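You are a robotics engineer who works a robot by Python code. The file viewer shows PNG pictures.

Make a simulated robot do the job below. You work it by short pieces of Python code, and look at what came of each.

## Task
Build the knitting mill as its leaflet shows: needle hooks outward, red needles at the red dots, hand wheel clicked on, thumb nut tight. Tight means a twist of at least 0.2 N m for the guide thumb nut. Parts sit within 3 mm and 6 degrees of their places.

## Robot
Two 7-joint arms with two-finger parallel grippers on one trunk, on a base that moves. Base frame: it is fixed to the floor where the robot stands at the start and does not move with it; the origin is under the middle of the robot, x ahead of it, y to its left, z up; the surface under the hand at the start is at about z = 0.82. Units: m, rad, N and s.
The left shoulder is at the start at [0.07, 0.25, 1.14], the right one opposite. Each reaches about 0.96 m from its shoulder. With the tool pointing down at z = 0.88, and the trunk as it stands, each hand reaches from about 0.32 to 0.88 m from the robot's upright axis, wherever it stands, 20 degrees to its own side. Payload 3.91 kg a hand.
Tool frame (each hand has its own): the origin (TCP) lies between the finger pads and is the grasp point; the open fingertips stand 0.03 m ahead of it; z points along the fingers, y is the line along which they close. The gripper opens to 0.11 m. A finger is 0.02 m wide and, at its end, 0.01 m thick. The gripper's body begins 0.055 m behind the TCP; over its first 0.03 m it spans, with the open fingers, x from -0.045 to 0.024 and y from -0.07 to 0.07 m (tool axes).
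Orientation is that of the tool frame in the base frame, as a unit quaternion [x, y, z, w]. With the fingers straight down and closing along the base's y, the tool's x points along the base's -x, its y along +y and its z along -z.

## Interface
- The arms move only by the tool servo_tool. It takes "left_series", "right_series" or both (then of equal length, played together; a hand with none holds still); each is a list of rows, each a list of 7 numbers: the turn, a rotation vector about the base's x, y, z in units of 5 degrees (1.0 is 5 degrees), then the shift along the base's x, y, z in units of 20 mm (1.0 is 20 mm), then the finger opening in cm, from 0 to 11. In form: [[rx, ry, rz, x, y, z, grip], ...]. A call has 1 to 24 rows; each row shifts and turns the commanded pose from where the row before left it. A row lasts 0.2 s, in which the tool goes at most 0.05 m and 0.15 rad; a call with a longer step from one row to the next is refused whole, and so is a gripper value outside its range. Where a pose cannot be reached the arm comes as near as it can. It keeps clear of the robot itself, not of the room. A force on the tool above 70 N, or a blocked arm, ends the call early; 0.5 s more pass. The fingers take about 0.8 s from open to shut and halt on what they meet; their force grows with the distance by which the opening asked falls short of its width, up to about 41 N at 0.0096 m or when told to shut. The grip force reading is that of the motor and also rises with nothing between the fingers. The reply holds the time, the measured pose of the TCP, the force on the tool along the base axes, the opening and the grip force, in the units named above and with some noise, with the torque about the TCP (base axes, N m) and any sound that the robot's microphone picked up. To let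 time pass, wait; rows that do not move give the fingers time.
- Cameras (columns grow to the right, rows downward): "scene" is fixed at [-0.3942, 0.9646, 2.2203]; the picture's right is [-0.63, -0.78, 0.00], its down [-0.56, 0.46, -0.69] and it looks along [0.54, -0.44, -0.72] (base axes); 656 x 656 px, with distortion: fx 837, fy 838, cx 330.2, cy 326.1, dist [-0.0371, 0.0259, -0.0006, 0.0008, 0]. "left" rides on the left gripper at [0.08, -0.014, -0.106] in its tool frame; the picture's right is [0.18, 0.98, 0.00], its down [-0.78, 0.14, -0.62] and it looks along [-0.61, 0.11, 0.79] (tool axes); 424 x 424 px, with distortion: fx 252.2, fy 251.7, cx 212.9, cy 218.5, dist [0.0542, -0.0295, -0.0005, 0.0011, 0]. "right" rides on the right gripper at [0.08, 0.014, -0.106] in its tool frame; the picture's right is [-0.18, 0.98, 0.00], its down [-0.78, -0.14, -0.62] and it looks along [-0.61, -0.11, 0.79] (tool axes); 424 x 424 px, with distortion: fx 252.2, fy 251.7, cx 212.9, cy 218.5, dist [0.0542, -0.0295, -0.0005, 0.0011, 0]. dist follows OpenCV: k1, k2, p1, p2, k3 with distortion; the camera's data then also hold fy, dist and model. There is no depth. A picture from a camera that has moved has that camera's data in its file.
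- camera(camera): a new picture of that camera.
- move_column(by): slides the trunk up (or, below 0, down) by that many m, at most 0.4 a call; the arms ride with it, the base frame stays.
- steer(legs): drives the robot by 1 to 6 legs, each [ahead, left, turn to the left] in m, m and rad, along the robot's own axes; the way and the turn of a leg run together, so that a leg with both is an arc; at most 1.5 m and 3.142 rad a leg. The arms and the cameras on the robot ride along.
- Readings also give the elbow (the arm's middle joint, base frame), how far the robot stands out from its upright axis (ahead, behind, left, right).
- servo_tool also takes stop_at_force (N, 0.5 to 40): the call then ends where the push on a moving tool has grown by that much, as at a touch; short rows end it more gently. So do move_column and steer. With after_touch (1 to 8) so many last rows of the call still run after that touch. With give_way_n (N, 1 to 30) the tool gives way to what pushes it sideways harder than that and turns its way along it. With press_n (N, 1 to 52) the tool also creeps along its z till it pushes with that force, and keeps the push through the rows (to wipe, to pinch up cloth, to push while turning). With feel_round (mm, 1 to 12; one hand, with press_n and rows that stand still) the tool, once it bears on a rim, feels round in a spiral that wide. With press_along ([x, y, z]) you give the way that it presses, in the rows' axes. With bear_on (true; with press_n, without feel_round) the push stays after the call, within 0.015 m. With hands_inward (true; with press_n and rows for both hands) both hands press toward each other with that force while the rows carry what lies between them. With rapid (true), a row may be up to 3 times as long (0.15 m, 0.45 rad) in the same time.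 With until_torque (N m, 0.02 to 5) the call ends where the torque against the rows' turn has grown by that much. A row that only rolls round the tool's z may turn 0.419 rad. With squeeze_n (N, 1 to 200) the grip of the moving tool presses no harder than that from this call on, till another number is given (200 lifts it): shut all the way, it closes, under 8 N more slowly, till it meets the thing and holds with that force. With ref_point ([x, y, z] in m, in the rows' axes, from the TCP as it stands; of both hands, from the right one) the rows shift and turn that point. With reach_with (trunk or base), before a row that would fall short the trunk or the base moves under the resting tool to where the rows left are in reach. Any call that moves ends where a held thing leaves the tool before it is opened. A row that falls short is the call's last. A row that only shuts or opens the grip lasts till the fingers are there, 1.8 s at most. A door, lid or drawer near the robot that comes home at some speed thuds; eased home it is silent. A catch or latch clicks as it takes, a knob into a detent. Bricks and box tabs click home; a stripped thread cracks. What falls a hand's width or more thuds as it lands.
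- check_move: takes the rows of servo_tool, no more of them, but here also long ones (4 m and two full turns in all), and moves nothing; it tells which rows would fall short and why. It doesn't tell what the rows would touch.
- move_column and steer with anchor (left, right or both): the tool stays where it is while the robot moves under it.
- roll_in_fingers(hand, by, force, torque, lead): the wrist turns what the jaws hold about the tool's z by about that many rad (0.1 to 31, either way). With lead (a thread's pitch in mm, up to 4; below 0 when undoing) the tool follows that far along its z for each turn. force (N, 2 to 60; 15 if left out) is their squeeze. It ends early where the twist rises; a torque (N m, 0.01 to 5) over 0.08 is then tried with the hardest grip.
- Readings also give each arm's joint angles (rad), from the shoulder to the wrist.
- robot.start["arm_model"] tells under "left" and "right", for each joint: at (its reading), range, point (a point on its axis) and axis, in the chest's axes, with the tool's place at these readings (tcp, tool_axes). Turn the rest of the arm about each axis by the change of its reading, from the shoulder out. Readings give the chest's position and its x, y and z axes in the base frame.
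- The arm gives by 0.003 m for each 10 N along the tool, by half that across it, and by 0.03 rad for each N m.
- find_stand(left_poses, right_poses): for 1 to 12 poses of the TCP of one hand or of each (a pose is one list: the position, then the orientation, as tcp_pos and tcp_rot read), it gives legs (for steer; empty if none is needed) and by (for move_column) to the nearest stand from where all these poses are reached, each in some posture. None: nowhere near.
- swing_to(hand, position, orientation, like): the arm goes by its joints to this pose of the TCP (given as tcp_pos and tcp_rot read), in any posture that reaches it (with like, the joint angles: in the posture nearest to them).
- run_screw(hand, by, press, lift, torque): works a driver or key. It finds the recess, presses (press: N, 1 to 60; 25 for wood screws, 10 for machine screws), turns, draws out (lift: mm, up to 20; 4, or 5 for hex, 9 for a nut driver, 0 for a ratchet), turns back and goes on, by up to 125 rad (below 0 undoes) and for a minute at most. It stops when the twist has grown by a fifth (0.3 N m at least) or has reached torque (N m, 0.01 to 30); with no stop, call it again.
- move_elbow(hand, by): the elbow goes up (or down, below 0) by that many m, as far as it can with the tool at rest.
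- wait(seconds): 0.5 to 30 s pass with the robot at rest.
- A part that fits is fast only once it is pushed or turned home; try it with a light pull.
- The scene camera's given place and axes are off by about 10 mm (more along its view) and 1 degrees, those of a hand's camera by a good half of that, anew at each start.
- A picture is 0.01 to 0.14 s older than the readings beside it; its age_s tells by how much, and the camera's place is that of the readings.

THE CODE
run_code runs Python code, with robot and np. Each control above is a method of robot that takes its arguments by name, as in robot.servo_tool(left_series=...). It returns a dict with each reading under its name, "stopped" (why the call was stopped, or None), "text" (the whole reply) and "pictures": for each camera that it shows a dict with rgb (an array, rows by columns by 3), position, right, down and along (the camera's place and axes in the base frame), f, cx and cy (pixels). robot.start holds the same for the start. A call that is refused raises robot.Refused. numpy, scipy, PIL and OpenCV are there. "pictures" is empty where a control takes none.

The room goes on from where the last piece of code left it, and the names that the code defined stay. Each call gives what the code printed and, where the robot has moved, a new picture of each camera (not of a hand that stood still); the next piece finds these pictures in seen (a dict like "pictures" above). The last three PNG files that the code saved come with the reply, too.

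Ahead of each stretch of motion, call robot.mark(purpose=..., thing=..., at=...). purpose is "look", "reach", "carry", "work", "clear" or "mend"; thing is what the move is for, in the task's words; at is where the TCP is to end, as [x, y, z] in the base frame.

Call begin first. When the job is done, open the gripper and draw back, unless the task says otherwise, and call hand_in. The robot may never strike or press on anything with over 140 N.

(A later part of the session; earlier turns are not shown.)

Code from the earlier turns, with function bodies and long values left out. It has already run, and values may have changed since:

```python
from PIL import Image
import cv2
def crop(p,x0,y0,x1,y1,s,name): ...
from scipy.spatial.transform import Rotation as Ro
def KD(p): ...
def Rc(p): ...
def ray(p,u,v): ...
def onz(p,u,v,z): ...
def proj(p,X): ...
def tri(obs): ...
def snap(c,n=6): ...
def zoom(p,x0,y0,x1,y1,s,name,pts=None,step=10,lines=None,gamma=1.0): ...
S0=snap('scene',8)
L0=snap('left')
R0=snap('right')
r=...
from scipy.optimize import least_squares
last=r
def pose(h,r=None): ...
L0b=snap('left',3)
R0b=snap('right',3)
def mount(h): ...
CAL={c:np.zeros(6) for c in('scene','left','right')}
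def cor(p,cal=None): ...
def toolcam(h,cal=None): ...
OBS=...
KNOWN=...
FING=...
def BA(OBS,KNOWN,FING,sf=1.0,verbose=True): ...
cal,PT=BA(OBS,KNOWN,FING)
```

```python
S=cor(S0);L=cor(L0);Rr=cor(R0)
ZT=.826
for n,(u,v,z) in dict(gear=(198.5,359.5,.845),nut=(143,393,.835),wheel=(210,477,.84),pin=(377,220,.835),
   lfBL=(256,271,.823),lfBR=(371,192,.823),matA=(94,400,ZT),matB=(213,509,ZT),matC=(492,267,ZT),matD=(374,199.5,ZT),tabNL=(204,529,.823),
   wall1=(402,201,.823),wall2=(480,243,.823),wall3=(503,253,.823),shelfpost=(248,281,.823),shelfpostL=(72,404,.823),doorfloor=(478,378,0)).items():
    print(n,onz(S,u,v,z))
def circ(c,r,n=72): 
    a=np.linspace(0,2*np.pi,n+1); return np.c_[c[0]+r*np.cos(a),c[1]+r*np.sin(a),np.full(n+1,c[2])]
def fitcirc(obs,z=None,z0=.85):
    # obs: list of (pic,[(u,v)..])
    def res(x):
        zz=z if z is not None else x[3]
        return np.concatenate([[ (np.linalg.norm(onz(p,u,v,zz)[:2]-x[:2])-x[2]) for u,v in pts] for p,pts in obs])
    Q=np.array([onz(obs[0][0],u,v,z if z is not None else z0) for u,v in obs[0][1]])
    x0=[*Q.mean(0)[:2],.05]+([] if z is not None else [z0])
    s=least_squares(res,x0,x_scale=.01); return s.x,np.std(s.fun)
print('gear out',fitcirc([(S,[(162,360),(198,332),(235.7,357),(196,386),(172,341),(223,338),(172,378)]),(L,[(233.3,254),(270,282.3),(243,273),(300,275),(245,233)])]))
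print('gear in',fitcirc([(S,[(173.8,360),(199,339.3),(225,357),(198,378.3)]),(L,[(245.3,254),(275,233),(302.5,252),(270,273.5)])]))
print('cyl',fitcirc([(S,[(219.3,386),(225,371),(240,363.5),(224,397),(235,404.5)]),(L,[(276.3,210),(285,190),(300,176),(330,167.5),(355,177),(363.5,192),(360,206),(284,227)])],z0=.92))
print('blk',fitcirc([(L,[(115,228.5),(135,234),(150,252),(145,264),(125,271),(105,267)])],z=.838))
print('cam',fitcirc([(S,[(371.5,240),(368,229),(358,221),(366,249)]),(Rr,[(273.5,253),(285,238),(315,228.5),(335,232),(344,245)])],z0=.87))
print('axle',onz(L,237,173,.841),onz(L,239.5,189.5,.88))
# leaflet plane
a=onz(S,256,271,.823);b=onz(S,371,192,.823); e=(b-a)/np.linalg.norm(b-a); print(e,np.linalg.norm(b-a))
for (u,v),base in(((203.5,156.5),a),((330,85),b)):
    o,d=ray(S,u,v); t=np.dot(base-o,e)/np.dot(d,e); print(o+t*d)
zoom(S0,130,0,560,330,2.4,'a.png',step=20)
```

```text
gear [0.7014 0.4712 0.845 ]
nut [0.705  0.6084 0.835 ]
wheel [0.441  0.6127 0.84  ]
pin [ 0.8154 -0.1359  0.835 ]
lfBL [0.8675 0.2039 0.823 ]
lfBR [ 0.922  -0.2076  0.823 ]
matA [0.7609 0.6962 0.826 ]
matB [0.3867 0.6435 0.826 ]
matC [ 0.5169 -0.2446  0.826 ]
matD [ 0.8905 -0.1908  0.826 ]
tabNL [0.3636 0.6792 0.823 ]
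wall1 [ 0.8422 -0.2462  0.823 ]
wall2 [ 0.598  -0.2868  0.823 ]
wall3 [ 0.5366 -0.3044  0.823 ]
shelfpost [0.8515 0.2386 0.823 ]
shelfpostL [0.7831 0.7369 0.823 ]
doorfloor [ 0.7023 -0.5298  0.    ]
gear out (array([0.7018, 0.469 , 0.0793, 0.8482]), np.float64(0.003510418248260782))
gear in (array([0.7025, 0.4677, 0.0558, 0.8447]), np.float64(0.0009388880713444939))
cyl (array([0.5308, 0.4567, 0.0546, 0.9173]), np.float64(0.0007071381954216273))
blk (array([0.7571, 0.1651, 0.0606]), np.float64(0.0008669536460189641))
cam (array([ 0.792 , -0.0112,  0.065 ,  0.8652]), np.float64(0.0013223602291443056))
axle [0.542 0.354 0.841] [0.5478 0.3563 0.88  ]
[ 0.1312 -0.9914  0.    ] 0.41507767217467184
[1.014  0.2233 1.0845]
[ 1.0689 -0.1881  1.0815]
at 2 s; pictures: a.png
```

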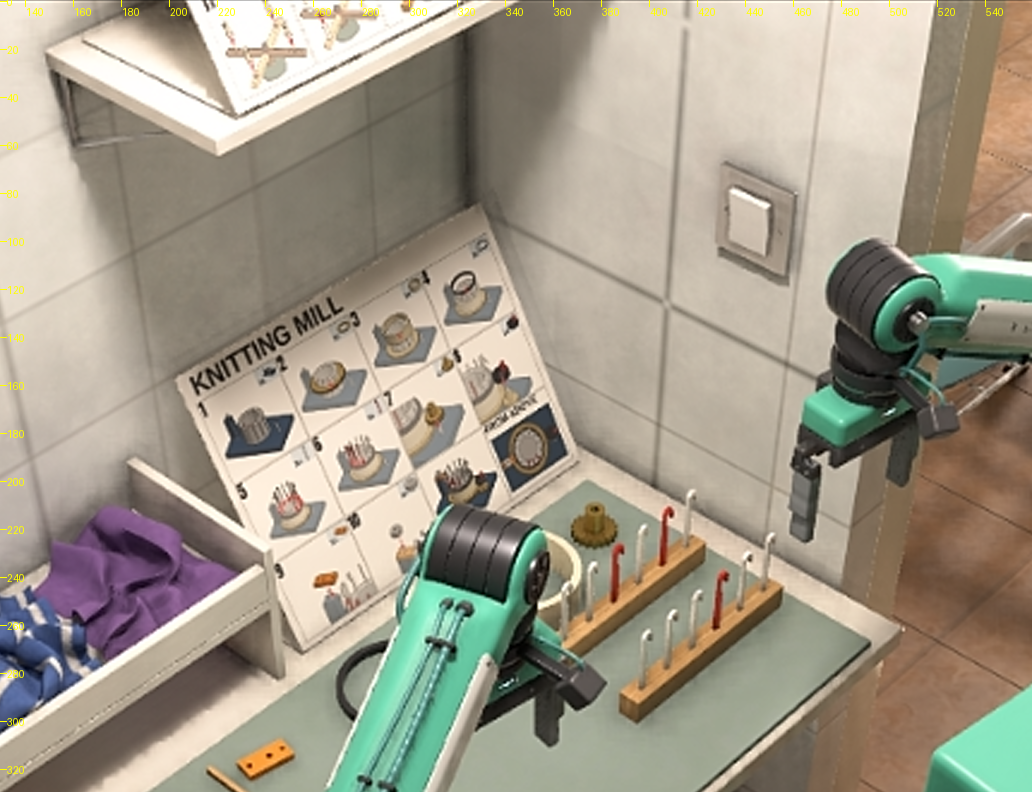

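```python
TH=np.radians(8.3); U_=np.array([np.cos(TH),np.sin(TH),0]); V_=np.array([-np.sin(TH),np.cos(TH),0]); Z_=np.array([0,0,1.])
def T(u,v,z): return u*U_+v*V_+z*Z_
def uv(X): return np.array([np.dot(X,U_),np.dot(X,V_),X[2]])
RD=Ro.from_quat([0,1,0,0])
def ori(psi,tilt=0,roll=0):
    # psi: azimuth (deg) of tool -x ; tilt: fingers lean toward that azimuth (deg)
    return Ro.from_euler('z',psi,degrees=True)*Ro.from_euler('y',-tilt,degrees=True)*Ro.from_euler('x',roll,degrees=True)*RD
print(ori(0,35).as_matrix())
st=T(.1,.3,0)
lines=[proj(S,circ([0,0,.0],.29)),proj(S,circ([0,0,.25],.29)),proj(S,circ(st,.29)),proj(S,circ(T(.38,.89,1.12),.07))]
wall=[T(.55,-.367,z) for z in(0,.82,1.5)]
lines+=[proj(S,wall),proj(S,[T(.55,-.367,.823),T(1.07,-.367,.823),T(1.07,-.367,1.5)])]
zoom(S0,0,0,656,656,1.5,'a.png',step=50,lines=lines)
def onv(p,u,v,vv):
    o,d=ray(p,u,v); return o+d*(vv-o@V_)/(d@V_)
def onu(p,u,v,uu):
    o,d=ray(p,u,v); return o+d*(uu-o@U_)/(d@U_)
print('switch',[uv(onv(S,u,v,-.36)) for u,v in((430,68),(461,80),(457,115),(429,103))])
print('shelf',[uv(onu(S,u,v,.877)) for u,v in((243,231),(245,237),(248,281),(60,357),(72,404))])
print('upper shelf',uv(onu(S,149,22,1.07)),uv(onv(S,220,58,uv(onu(S,149,22,1.07))[1])))
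print('wall right cam',[uv(onz(Rr,u,v,.823)) for u,v in((193,263),(140,172),(116.3,129.7))])
q=lambda R:list(R.as_quat())
print(robot.find_stand(right_poses=[list(T(.787,-.252,.87))+q(ori(-82)),list(T(.685,-.28,.93))+q(ori(-82)),list(T(.64,.42,.95))+q(ori(50)),list(T(.76,.28,.87))+q(ori(98,20))],left_poses=[list(T(.76,.45,.87))+q(ori(-82,20)),list(T(.785,.5,.86))+q(ori(8)),list(T(.525,.543,.86))+q(ori(8))])['text'])
```

```text
[[-0.8192  0.      0.5736]
 [ 0.      1.      0.    ]
 [-0.5736  0.     -0.8192]]
switch [array([ 0.7424, -0.36  ,  1.2345]), array([ 0.6571, -0.36  ,  1.2393]), array([ 0.6566, -0.36  ,  1.1508]), array([ 0.7365, -0.36  ,  1.1473])]
shelf [array([0.877 , 0.1117, 0.9791]), array([0.877 , 0.1078, 0.9586]), array([0.877 , 0.1132, 0.823 ]), array([0.877 , 0.6061, 0.9699]), array([0.877 , 0.6177, 0.8283])]
upper shelf [1.07   0.1345 1.4206] [0.861  0.1345 1.4227]
wall right cam [array([ 0.7782, -0.3621,  0.823 ]), array([ 0.5399, -0.3623,  0.823 ]), array([ 0.4667, -0.3609,  0.823 ])]
legs: [[0.15, 0.225, 0.0], [0.0, 0.0, 0.262]]
by: 0.0
at 2 s; pictures: scene, a.png
```

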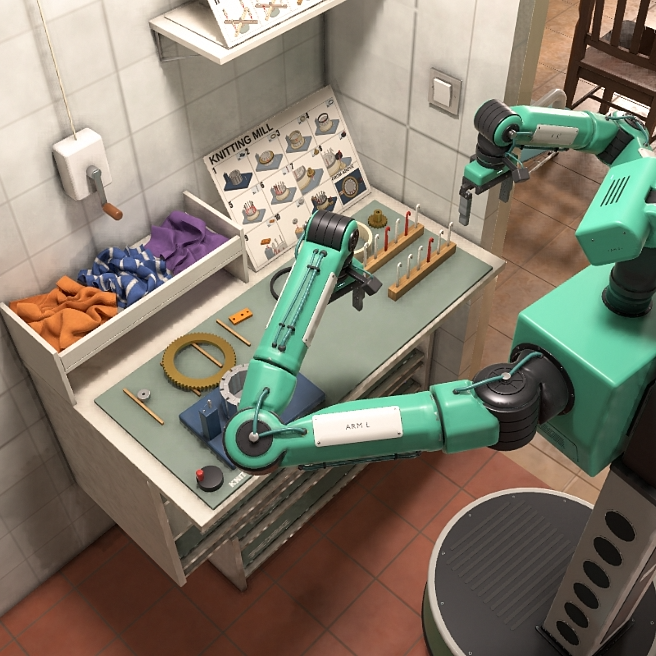

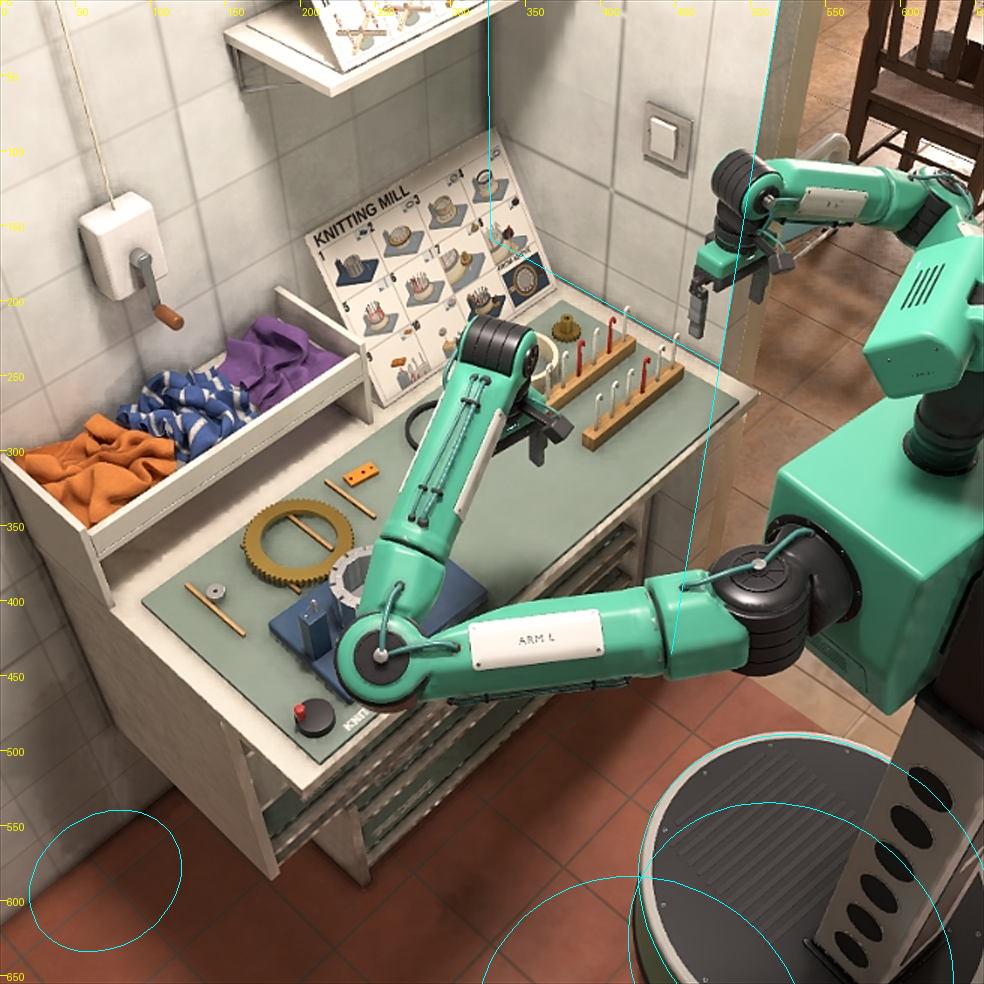

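```python
st=T(.1,.3,0); d=Ro.from_euler('z',-TH/2).apply(st)
def show(r,hs=('left','right')):
    print('stopped',r['stopped'],'t',r.get('clock'))
    for h in hs:
        t,R=pose(h,r); M=R.as_matrix()
        print(h,'uv',uv(t),'psi %.1f'%np.degrees(np.arctan2(-M[1,0],-M[0,0])),'z',M[:,2],'open',r[h+'_opening'],'gf',r[h+'_gripper_force'],'F',r.get(h+'_mean force',r[h+'_wrist_force']),'M',r[h+'_moment'])
        print('   q',r[h+'_joint angles'],'elbow',uv(np.array(r[h+'_elbow'])))
    ex=[l for l in r['text'].split('\n') if not l.startswith(('left_','right_','clock','trunk','robot x','stands','chest'))]
    if ex: print(ex)
robot.mark(purpose='reach',thing='knitting mill: stand in front of it',at=list(T(.58,.164,1.108)))
last=robot.steer(legs=[[float(d[0]),float(d[1]),float(TH)]])
show(last); print(last['robot x, y, heading'],last['chest position'],last['chest axes'])
```

```text
stopped None t 4.6
left uv [0.5485 0.6093 1.0921] psi 8.3 z [-0.0019 -0.0021 -1.    ] open 0.1099 gf 0.1 F [-0.9, -0.7, -0.9] M [0.0, -0.02, 0.01]
   q [1.433, 1.065, -0.967, 2.143, 1.789, -2.011, 1.108] elbow [0.3785 0.8976 1.1245]
right uv [0.5836 0.1712 1.1087] psi 8.4 z [-0.0018 -0.0021 -1.    ] open 0.1099 gf 0.0 F [0.2, -1.1, 0.9] M [-0.04, -0.02, -0.01]
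   q [1.588, 0.623, -1.14, 1.991, -1.368, 1.967, -1.73] elbow [ 0.5068 -0.1651  1.155 ]
[0.0553, 0.3161, 0.146] [0.0584, 0.3186, 1.1396] [[0.9895, 0.1442, -0.0037], [-0.1442, 0.9896, -0.0013], [0.0035, 0.0018, 1.0]]
at 5 s; pictures: scene, right, left
```

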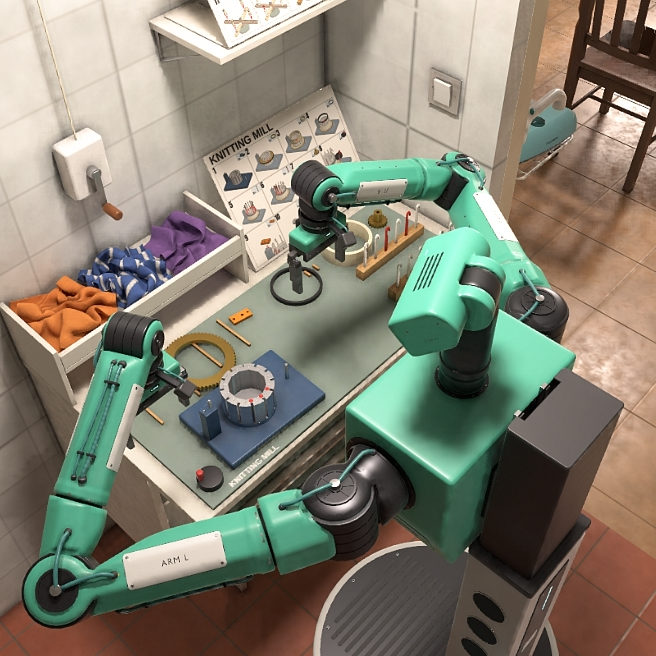

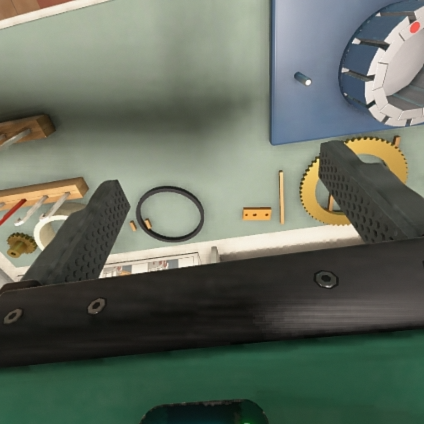

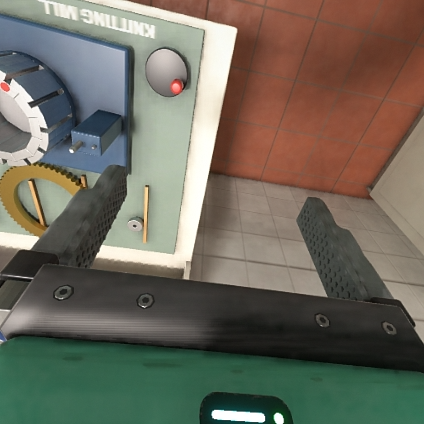

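```python
S1=snap('scene',8);L1=snap('left');R1=snap('right')
print('left wall',uv(onz(cor(L1),368,197,0)))
zoom(S1,170,340,340,500,6,'a.png')
zoom(S1,255,190,435,320,5.5,'b.png')
zoom(L1,0,20,220,260,4.5,'c.png')
```

```text
left wall [1.0767 1.5675 0.    ]
at 5 s; pictures: a.png, b.png, c.png
```

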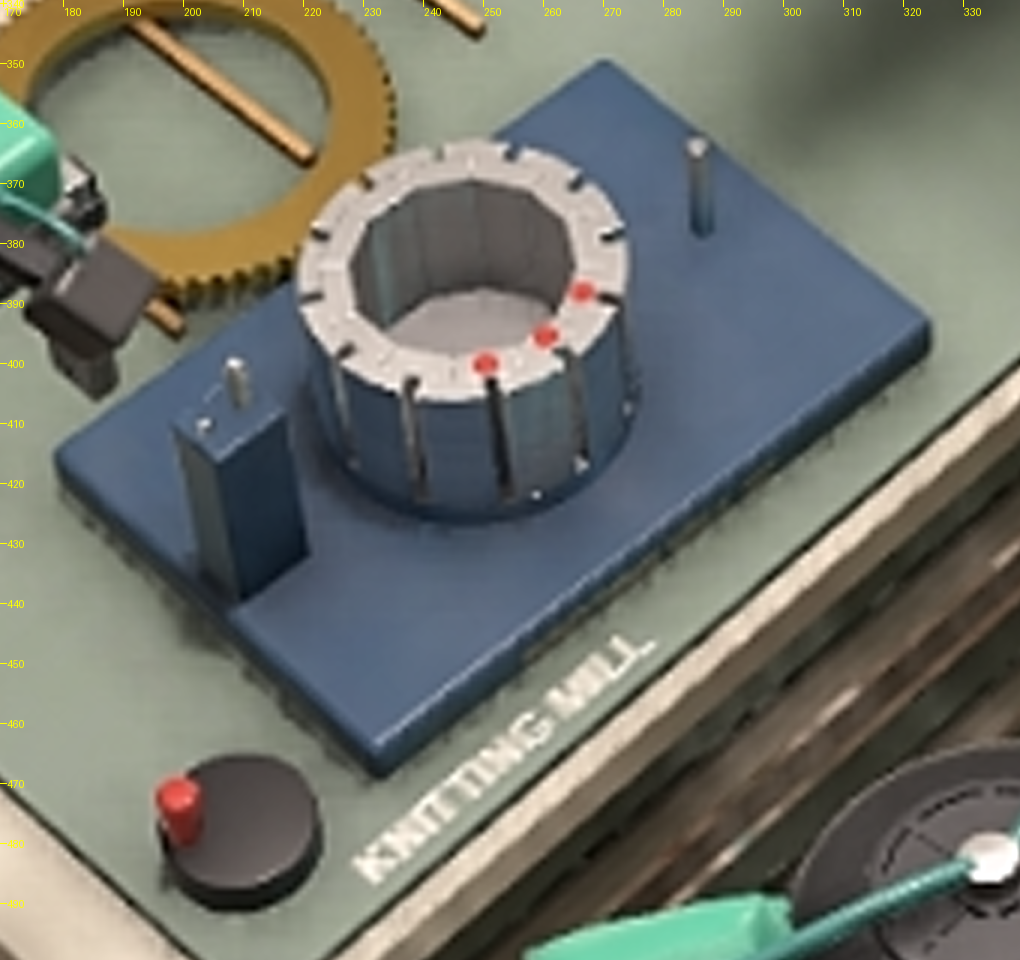

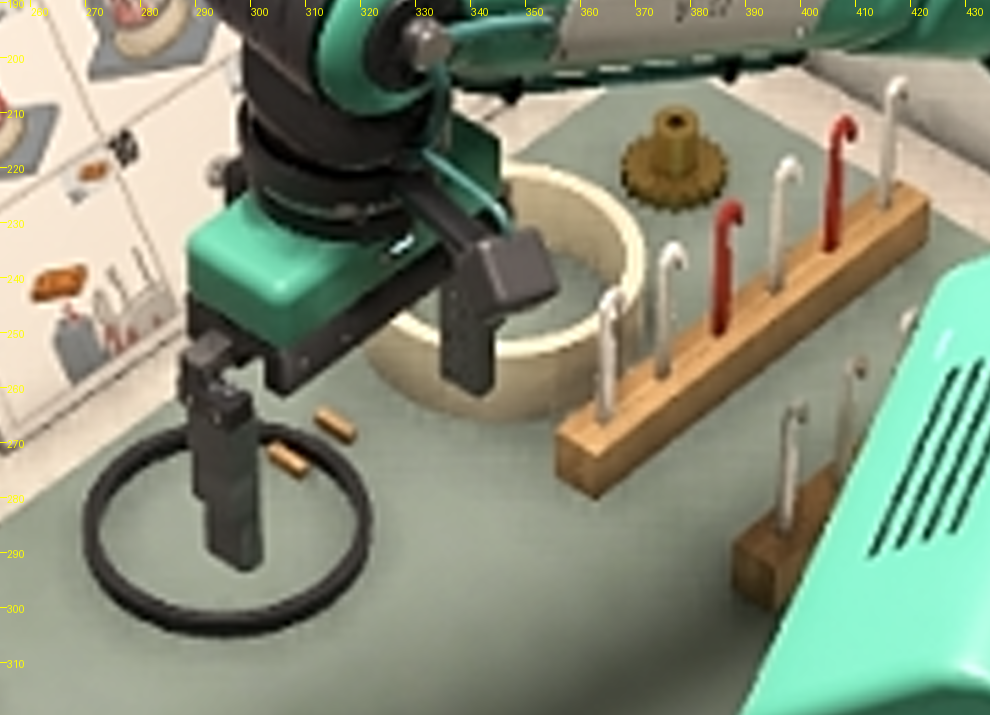

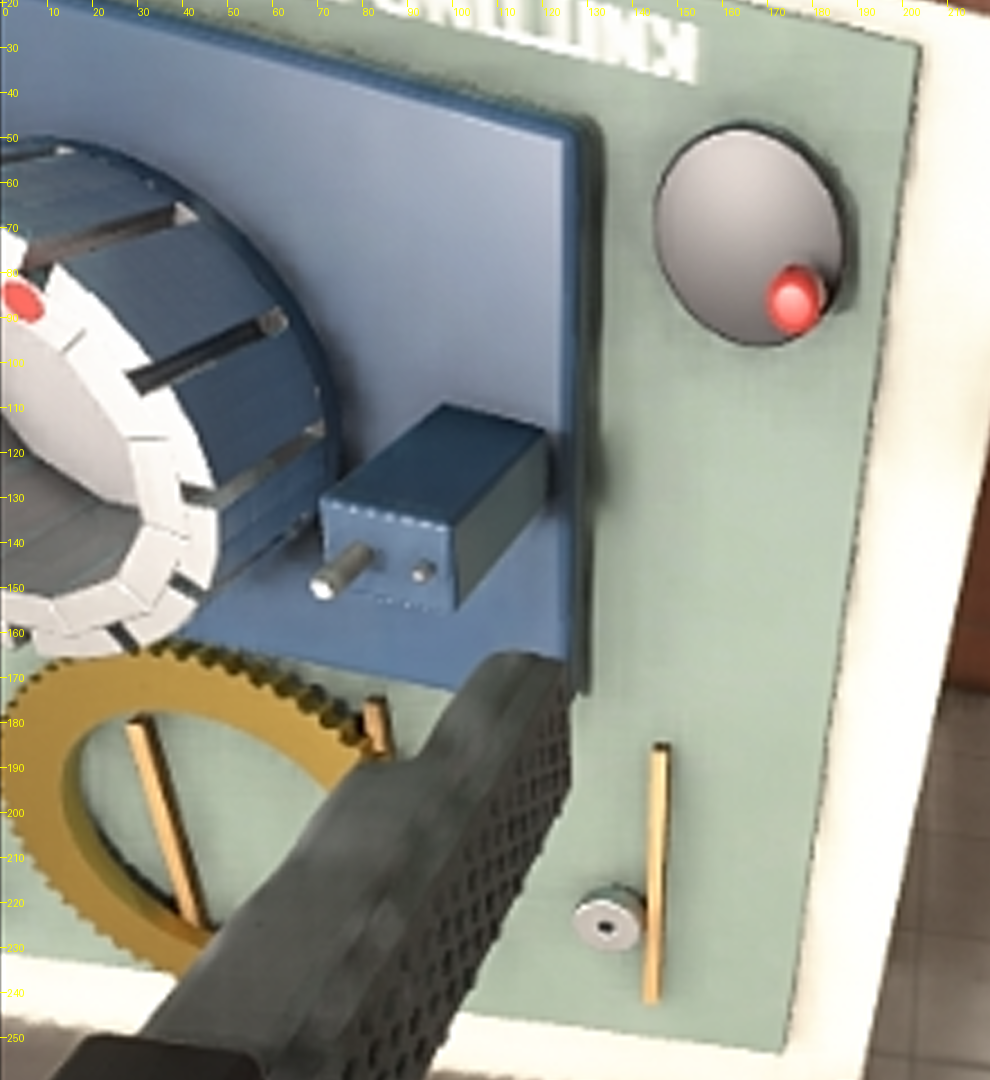

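```python
zoom(R1,230,0,424,240,4.5,'a.png')
zoom(R1,0,100,230,280,4.5,'b.png')
def rectify(p,o,ex,ey,w,h,ppm):
    xs,ys=np.meshgrid((np.arange(int(w*ppm))+.5)/ppm,(np.arange(int(h*ppm))+.5)/ppm)
    X=o+xs[...,None]*ex+ys[...,None]*ey
    m=proj(p,X.reshape(-1,3)).reshape(*xs.shape,2).astype(np.float32)
    return cv2.remap(p['rgb'],m[...,0],m[...,1],cv2.INTER_CUBIC)
LFo=np.array([1.014,0.2233,1.0845]); LFx=-V_; LFy=(np.array([0.8675,0.2039,0.823])-LFo); LFy/=np.linalg.norm(LFy)
Image.fromarray(rectify(cor(S0),LFo,LFx,LFy,.42,.30,2600)).save('c.png')
```

```text
at 5 s; pictures: a.png, b.png, c.png
```

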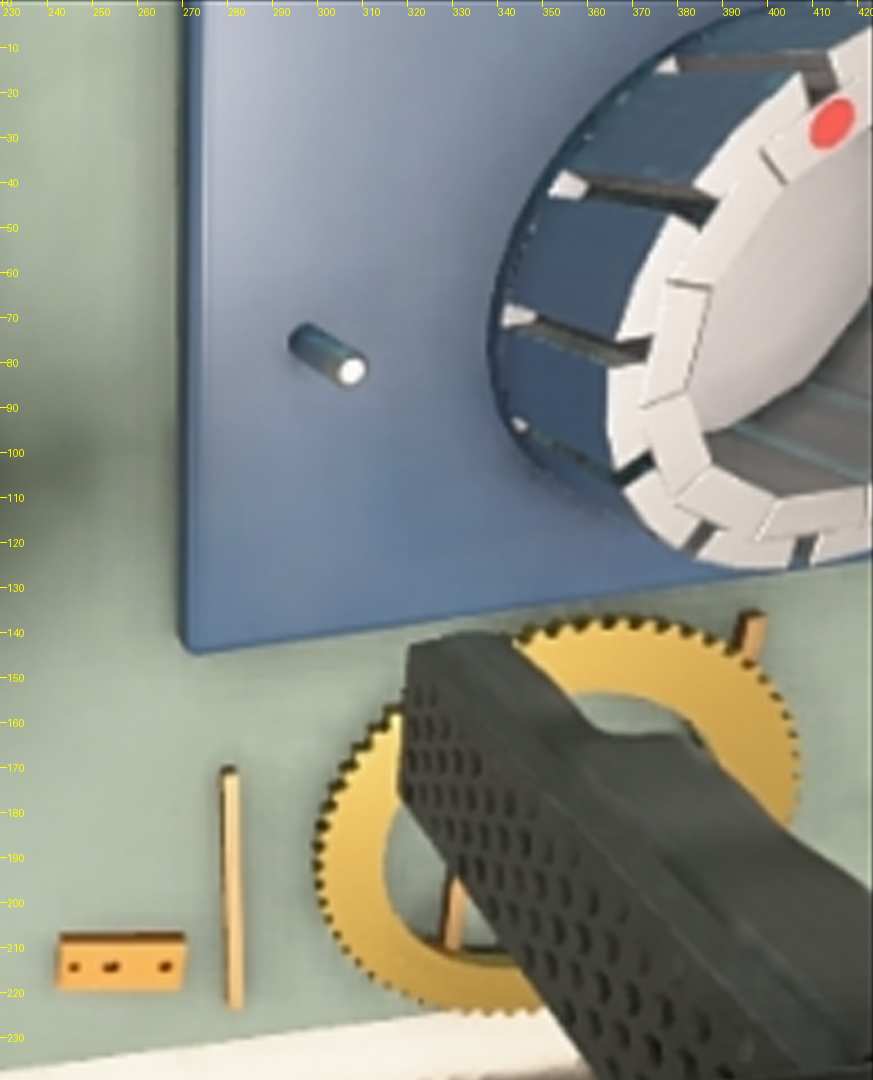

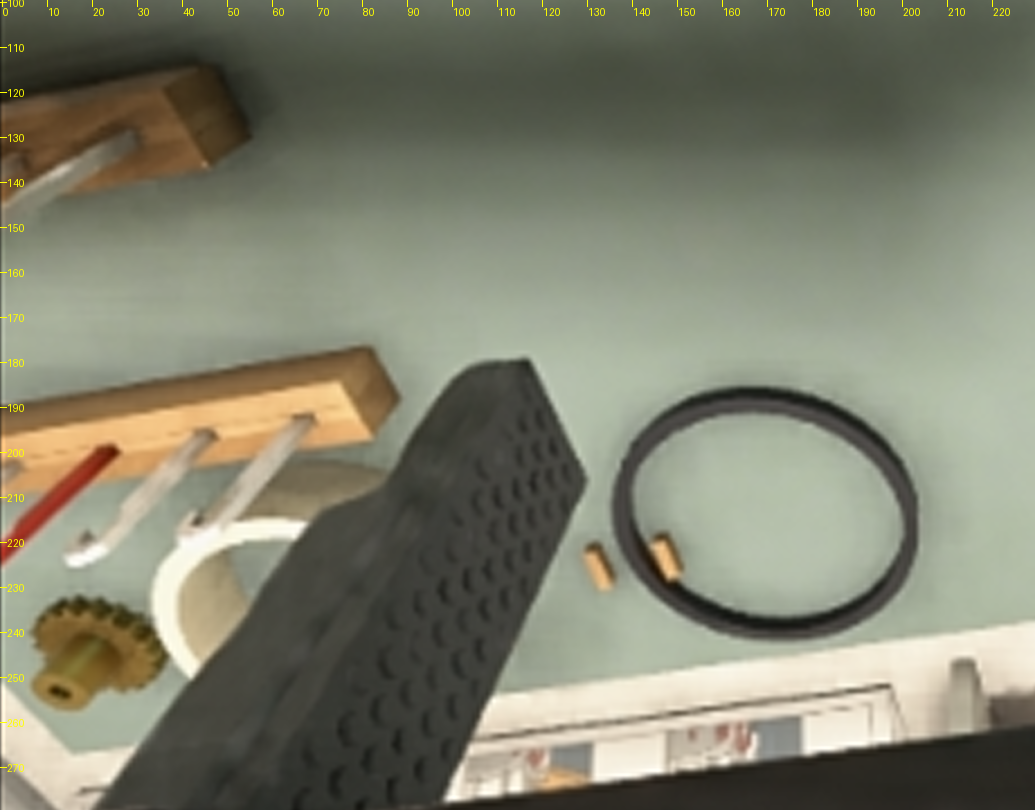

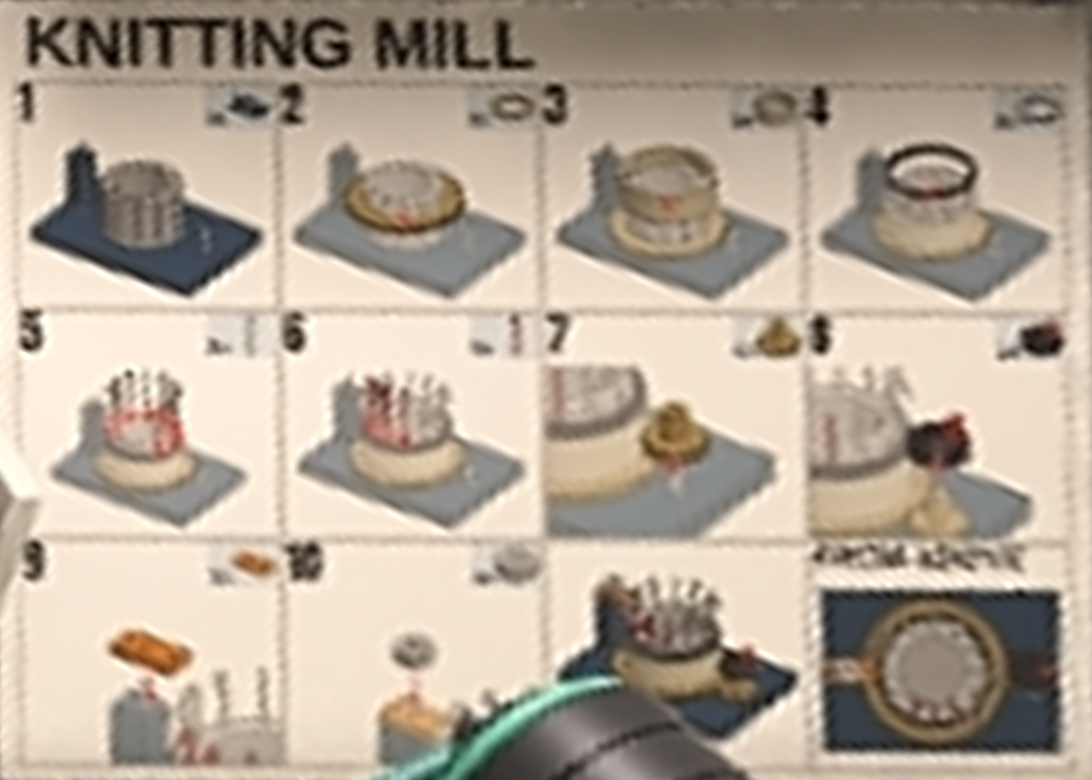

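```python
from scipy.spatial.transform import Slerp
from scipy.interpolate import PchipInterpolator
AM=robot.start['arm_model']
def fk(h,q,r=None):
    r=r or last; m=AM[h]; Rm=np.eye(3); t=np.zeros(3); pts=[]
    for a,p,q0,qi in zip(m['axis'],m['point'],m['at'],q):
        a=np.array(a)/np.linalg.norm(a); p=np.array(p); pts.append(Rm@p+t)
        Q=Ro.from_rotvec(a*(qi-q0)).as_matrix(); t=Rm@(p-Q@p)+t; Rm=Rm@Q
    C=np.array(r['chest axes']).T; c=np.array(r['chest position'])
    return C@(Rm@m['tcp']+t)+c, C@Rm@np.array(m['tool_axes']).T, np.array(pts)@C.T+c
CMD={h:[*pose(h),11.0] for h in('left','right')}
LOG=[]
def path(h,wps,vmax=.042,wmax=.135,n=None,start=None,ease=True):
    """wps: list of (pos,rot,grip) (None keeps); smooth curve through them. returns list of (pos,rot,grip)"""
    W=[tuple(start or CMD[h])]
    for w in wps: W.append(tuple(W[-1][i] if w[i] is None else w[i] for i in range(3)))
    c=[0]
    for a,b in zip(W,W[1:]):
        c.append(c[-1]+max(np.linalg.norm(b[0]-a[0])/vmax,(b[1]*a[1].inv()).magnitude()/wmax,1e-3))
    c=np.array(c); Pp=np.array([w[0] for w in W]); G=np.array([w[2] for w in W],float)
    fp=PchipInterpolator(c,np.array([uv(p) for p in Pp])) if len(W)>2 else (lambda s:np.array([uv(Pp[0]+(Pp[1]-Pp[0])*x/c[-1]) for x in np.atleast_1d(s)]))
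    fr=Slerp(c,Ro.concatenate([w[1] for w in W]))
    s=np.linspace(0,c[-1],400); pp=fp(s); rr=fr(s)
    ds=np.maximum(np.linalg.norm(np.diff(pp,axis=0),axis=1)/vmax,(rr[1:]*rr[:-1].inv()).magnitude()/wmax); Lc=np.r_[0,np.cumsum(ds+1e-9)]
    N=n or max(1,int(np.ceil(Lc[-1]+(1.4 if ease and Lc[-1]>1 else 0))))
    w=np.ones(N)
    if ease and N>=3: w[0]=.55;w[-1]=.35
    if ease and N>=6: w[-2]=.75
    f=np.cumsum(w)/w.sum(); ss=np.interp(f*Lc[-1],Lc,s); ss[-1]=c[-1]
    return [(T(*p),r_,float(g)) for p,r_,g in zip(fp(ss),fr(ss),np.interp(ss,c,G))]
def torows(h,P_,start=None):
    p0,r0,_=start or CMD[h]; rows=[]
    for p,r_,g in P_:
        rows.append([*map(float,(r_*r0.inv()).as_rotvec(degrees=True)/5),*map(float,(p-p0)/.02),float(np.clip(g,0,11))]); p0,r0=p,r_
    return rows
def plan(left=None,right=None,**kw):
    Q={h:w for h,w in(('left',left),('right',right)) if w is not None}
    N=max(len(path(h,w,**kw)) for h,w in Q.items()); kw['n']=N
    return {h:path(h,w,**kw) for h,w in Q.items()}
def check(PL):
    k=max(1,int(np.ceil(len(next(iter(PL.values())))/24)))
    return robot.check_move(**{h+'_series':torows(h,P_[::-1][::k][::-1]) for h,P_ in PL.items()})['text']
def run(PL,quiet=False,**kw):
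    global last
    N=len(next(iter(PL.values()))); i=0
    while i<N:
        j=min(N,i+24)
        last=robot.servo_tool(**{h+'_series':torows(h,P_[i:j]) for h,P_ in PL.items()},**kw); LOG.append(last)
        for h,P_ in PL.items(): CMD[h]=list(P_[j-1])
        if last['stopped'] or any(k in kw for k in('press_n','give_way_n')):
            for h in PL: CMD[h][0],CMD[h][1]=pose(h)
        if last['stopped']: break
        i=j
    if not quiet:
        show(last,list(PL))
        for h in PL:
            t,R=pose(h); print('   err mm',(uv(t)-uv(CMD[h][0]))*1e3,'deg',(R*CMD[h][1].inv()).as_rotvec(degrees=True))
    return last
def tool_for_cam(h,cpos,along,down):
    along=along/np.linalg.norm(along); down=down-along*(down@along); down/=np.linalg.norm(down)
    tc=toolcam(h); Rt=np.array([np.cross(down,along),down,along]).T@Rc(tc).T
    return cpos-Rt@tc['position'],Ro.from_matrix(Rt)
a=np.radians(73)
pL,rL=tool_for_cam('right',T(.73,-.135,1.045),U_*np.sin(a)-Z_*np.cos(a),Z_)
print(uv(pL),rL.as_matrix())
PL=plan(right=[(pL,rL,11)]); print(len(PL['right']),check(PL))
for h in('left','right'):
    t,R,pts=fk(h,last[h+'_joint angles']); print(t-pose(h)[0],[uv(p) for p in pts])
```

```text
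[ 0.8426 -0.1327  1.0054] [[-0.7714 -0.2864  0.5683]
 [-0.2971  0.9518  0.0763]
 [-0.5627 -0.1099 -0.8193]]
12 every row is in reach
[-0.0045 -0.001   0.0017] [array([0.1697, 0.4805, 1.1398]), array([0.1697, 0.5561, 1.1397]), array([0.2273, 0.6611, 1.1317]), array([0.3776, 0.898 , 1.1222]), array([0.4422, 0.8127, 1.1765]), array([0.5442, 0.6091, 1.2838]), array([0.5441, 0.609 , 1.2288])]
[-0.0052 -0.0024  0.0011] [array([0.1696, 0.1317, 1.1401]), array([0.1696, 0.0561, 1.1401]), array([ 0.267 , -0.0139,  1.1418]), array([ 0.5048, -0.1627,  1.1543]), array([ 0.5413, -0.0593,  1.2034]), array([0.5781, 0.1702, 1.2998]), array([0.5782, 0.1701, 1.2448])]
at 5 s; pictures: scene
```

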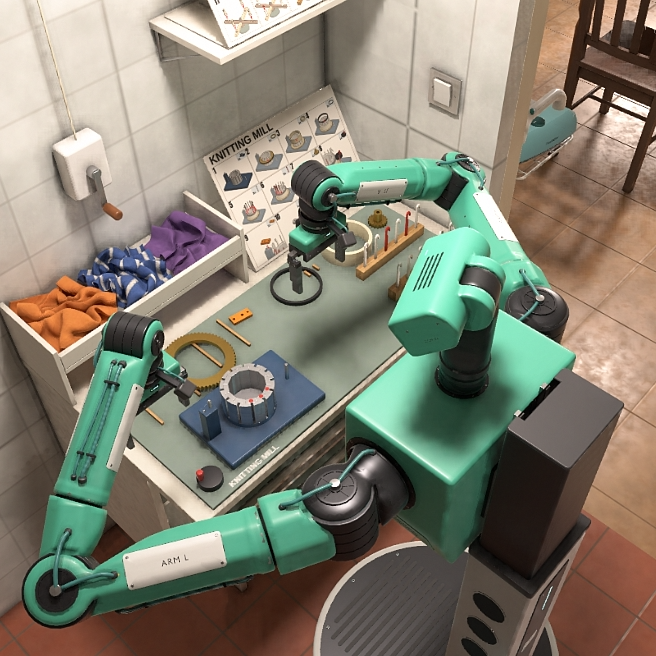

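```python
robot.mark(purpose='look',thing='leaflet',at=list(pL))
run(PL)
R2=snap('right',10); S2=snap('scene',4)
im=rectify(cor(R2),LFo,LFx,LFy,.42,.30,3000); Image.fromarray(im).save('a.png')
```

```text
stopped None t 8.1
right uv [ 0.8405 -0.132   1.0053] psi 20.7 z [ 0.5727  0.0751 -0.8163] open 0.1099 gf 0.0 F [0.2, 0.8, 0.7] M [0.01, -0.03, 0.0]
   q [1.494, 1.038, -1.401, 1.513, -1.916, 1.127, -2.798] elbow [ 0.3901 -0.2794  1.1238]
["right joints allow a turn about the tool's z of: [5.934, -0.175]"]
   err mm [-2.0202  0.6914 -0.0898] deg [ 0.1411 -0.2819 -0.3212]
at 8 s; pictures: scene, right, a.png
```

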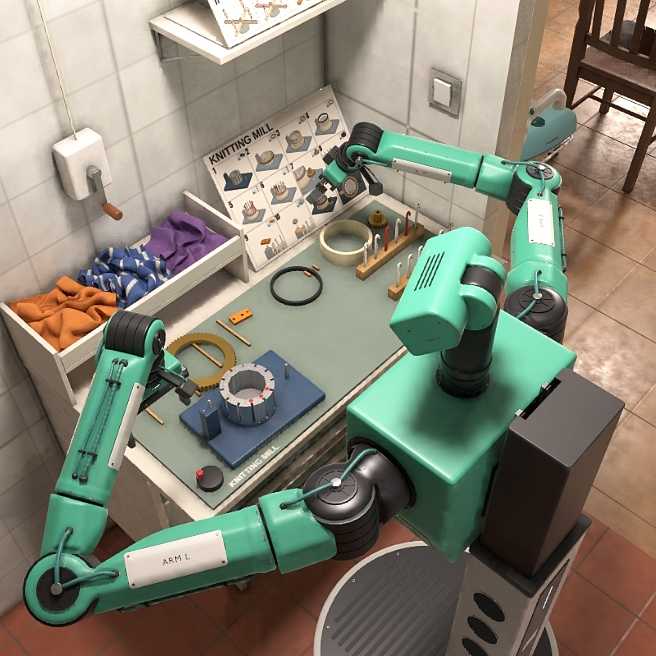

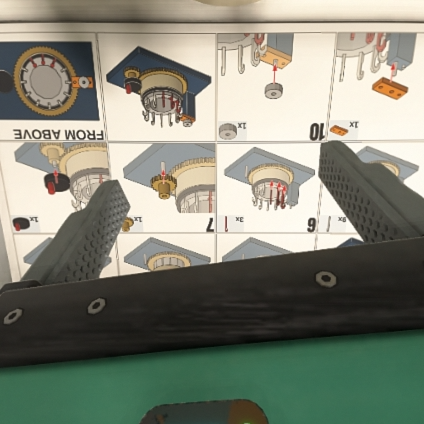

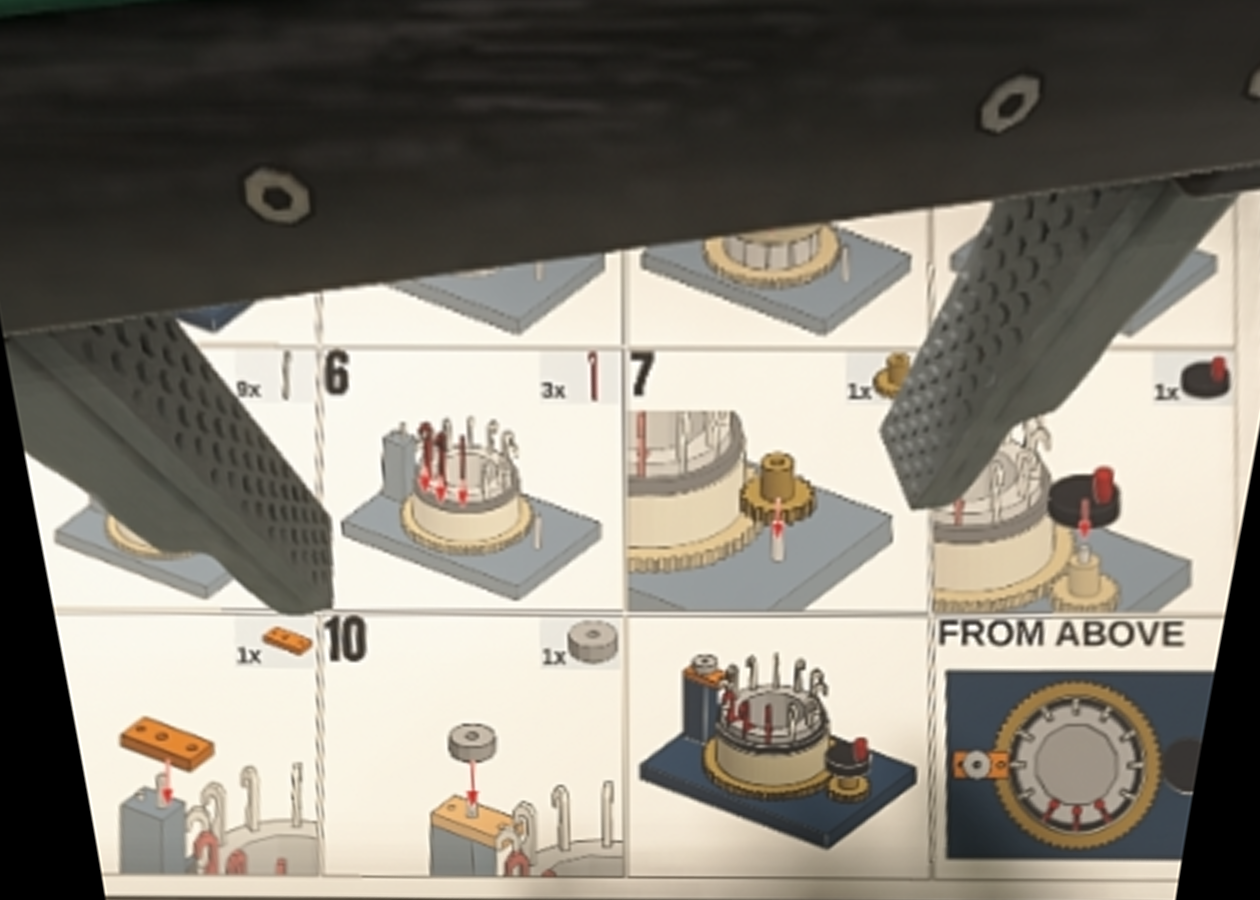

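```python
im=rectify(cor(R2),LFo+.2*LFx+.2*LFy,LFx,LFy,.22,.1,6000); Image.fromarray(im).save('a.png')
im=rectify(cor(R2),LFo+.2*LFx+.11*LFy,LFx,LFy,.22,.1,6000); Image.fromarray(im).save('b.png')
im=rectify(cor(R2),LFo+.02*LFx+.2*LFy,LFx,LFy,.2,.1,6000); Image.fromarray(im).save('c.png')
```

```text
at 8 s; pictures: a.png, b.png, c.png
```

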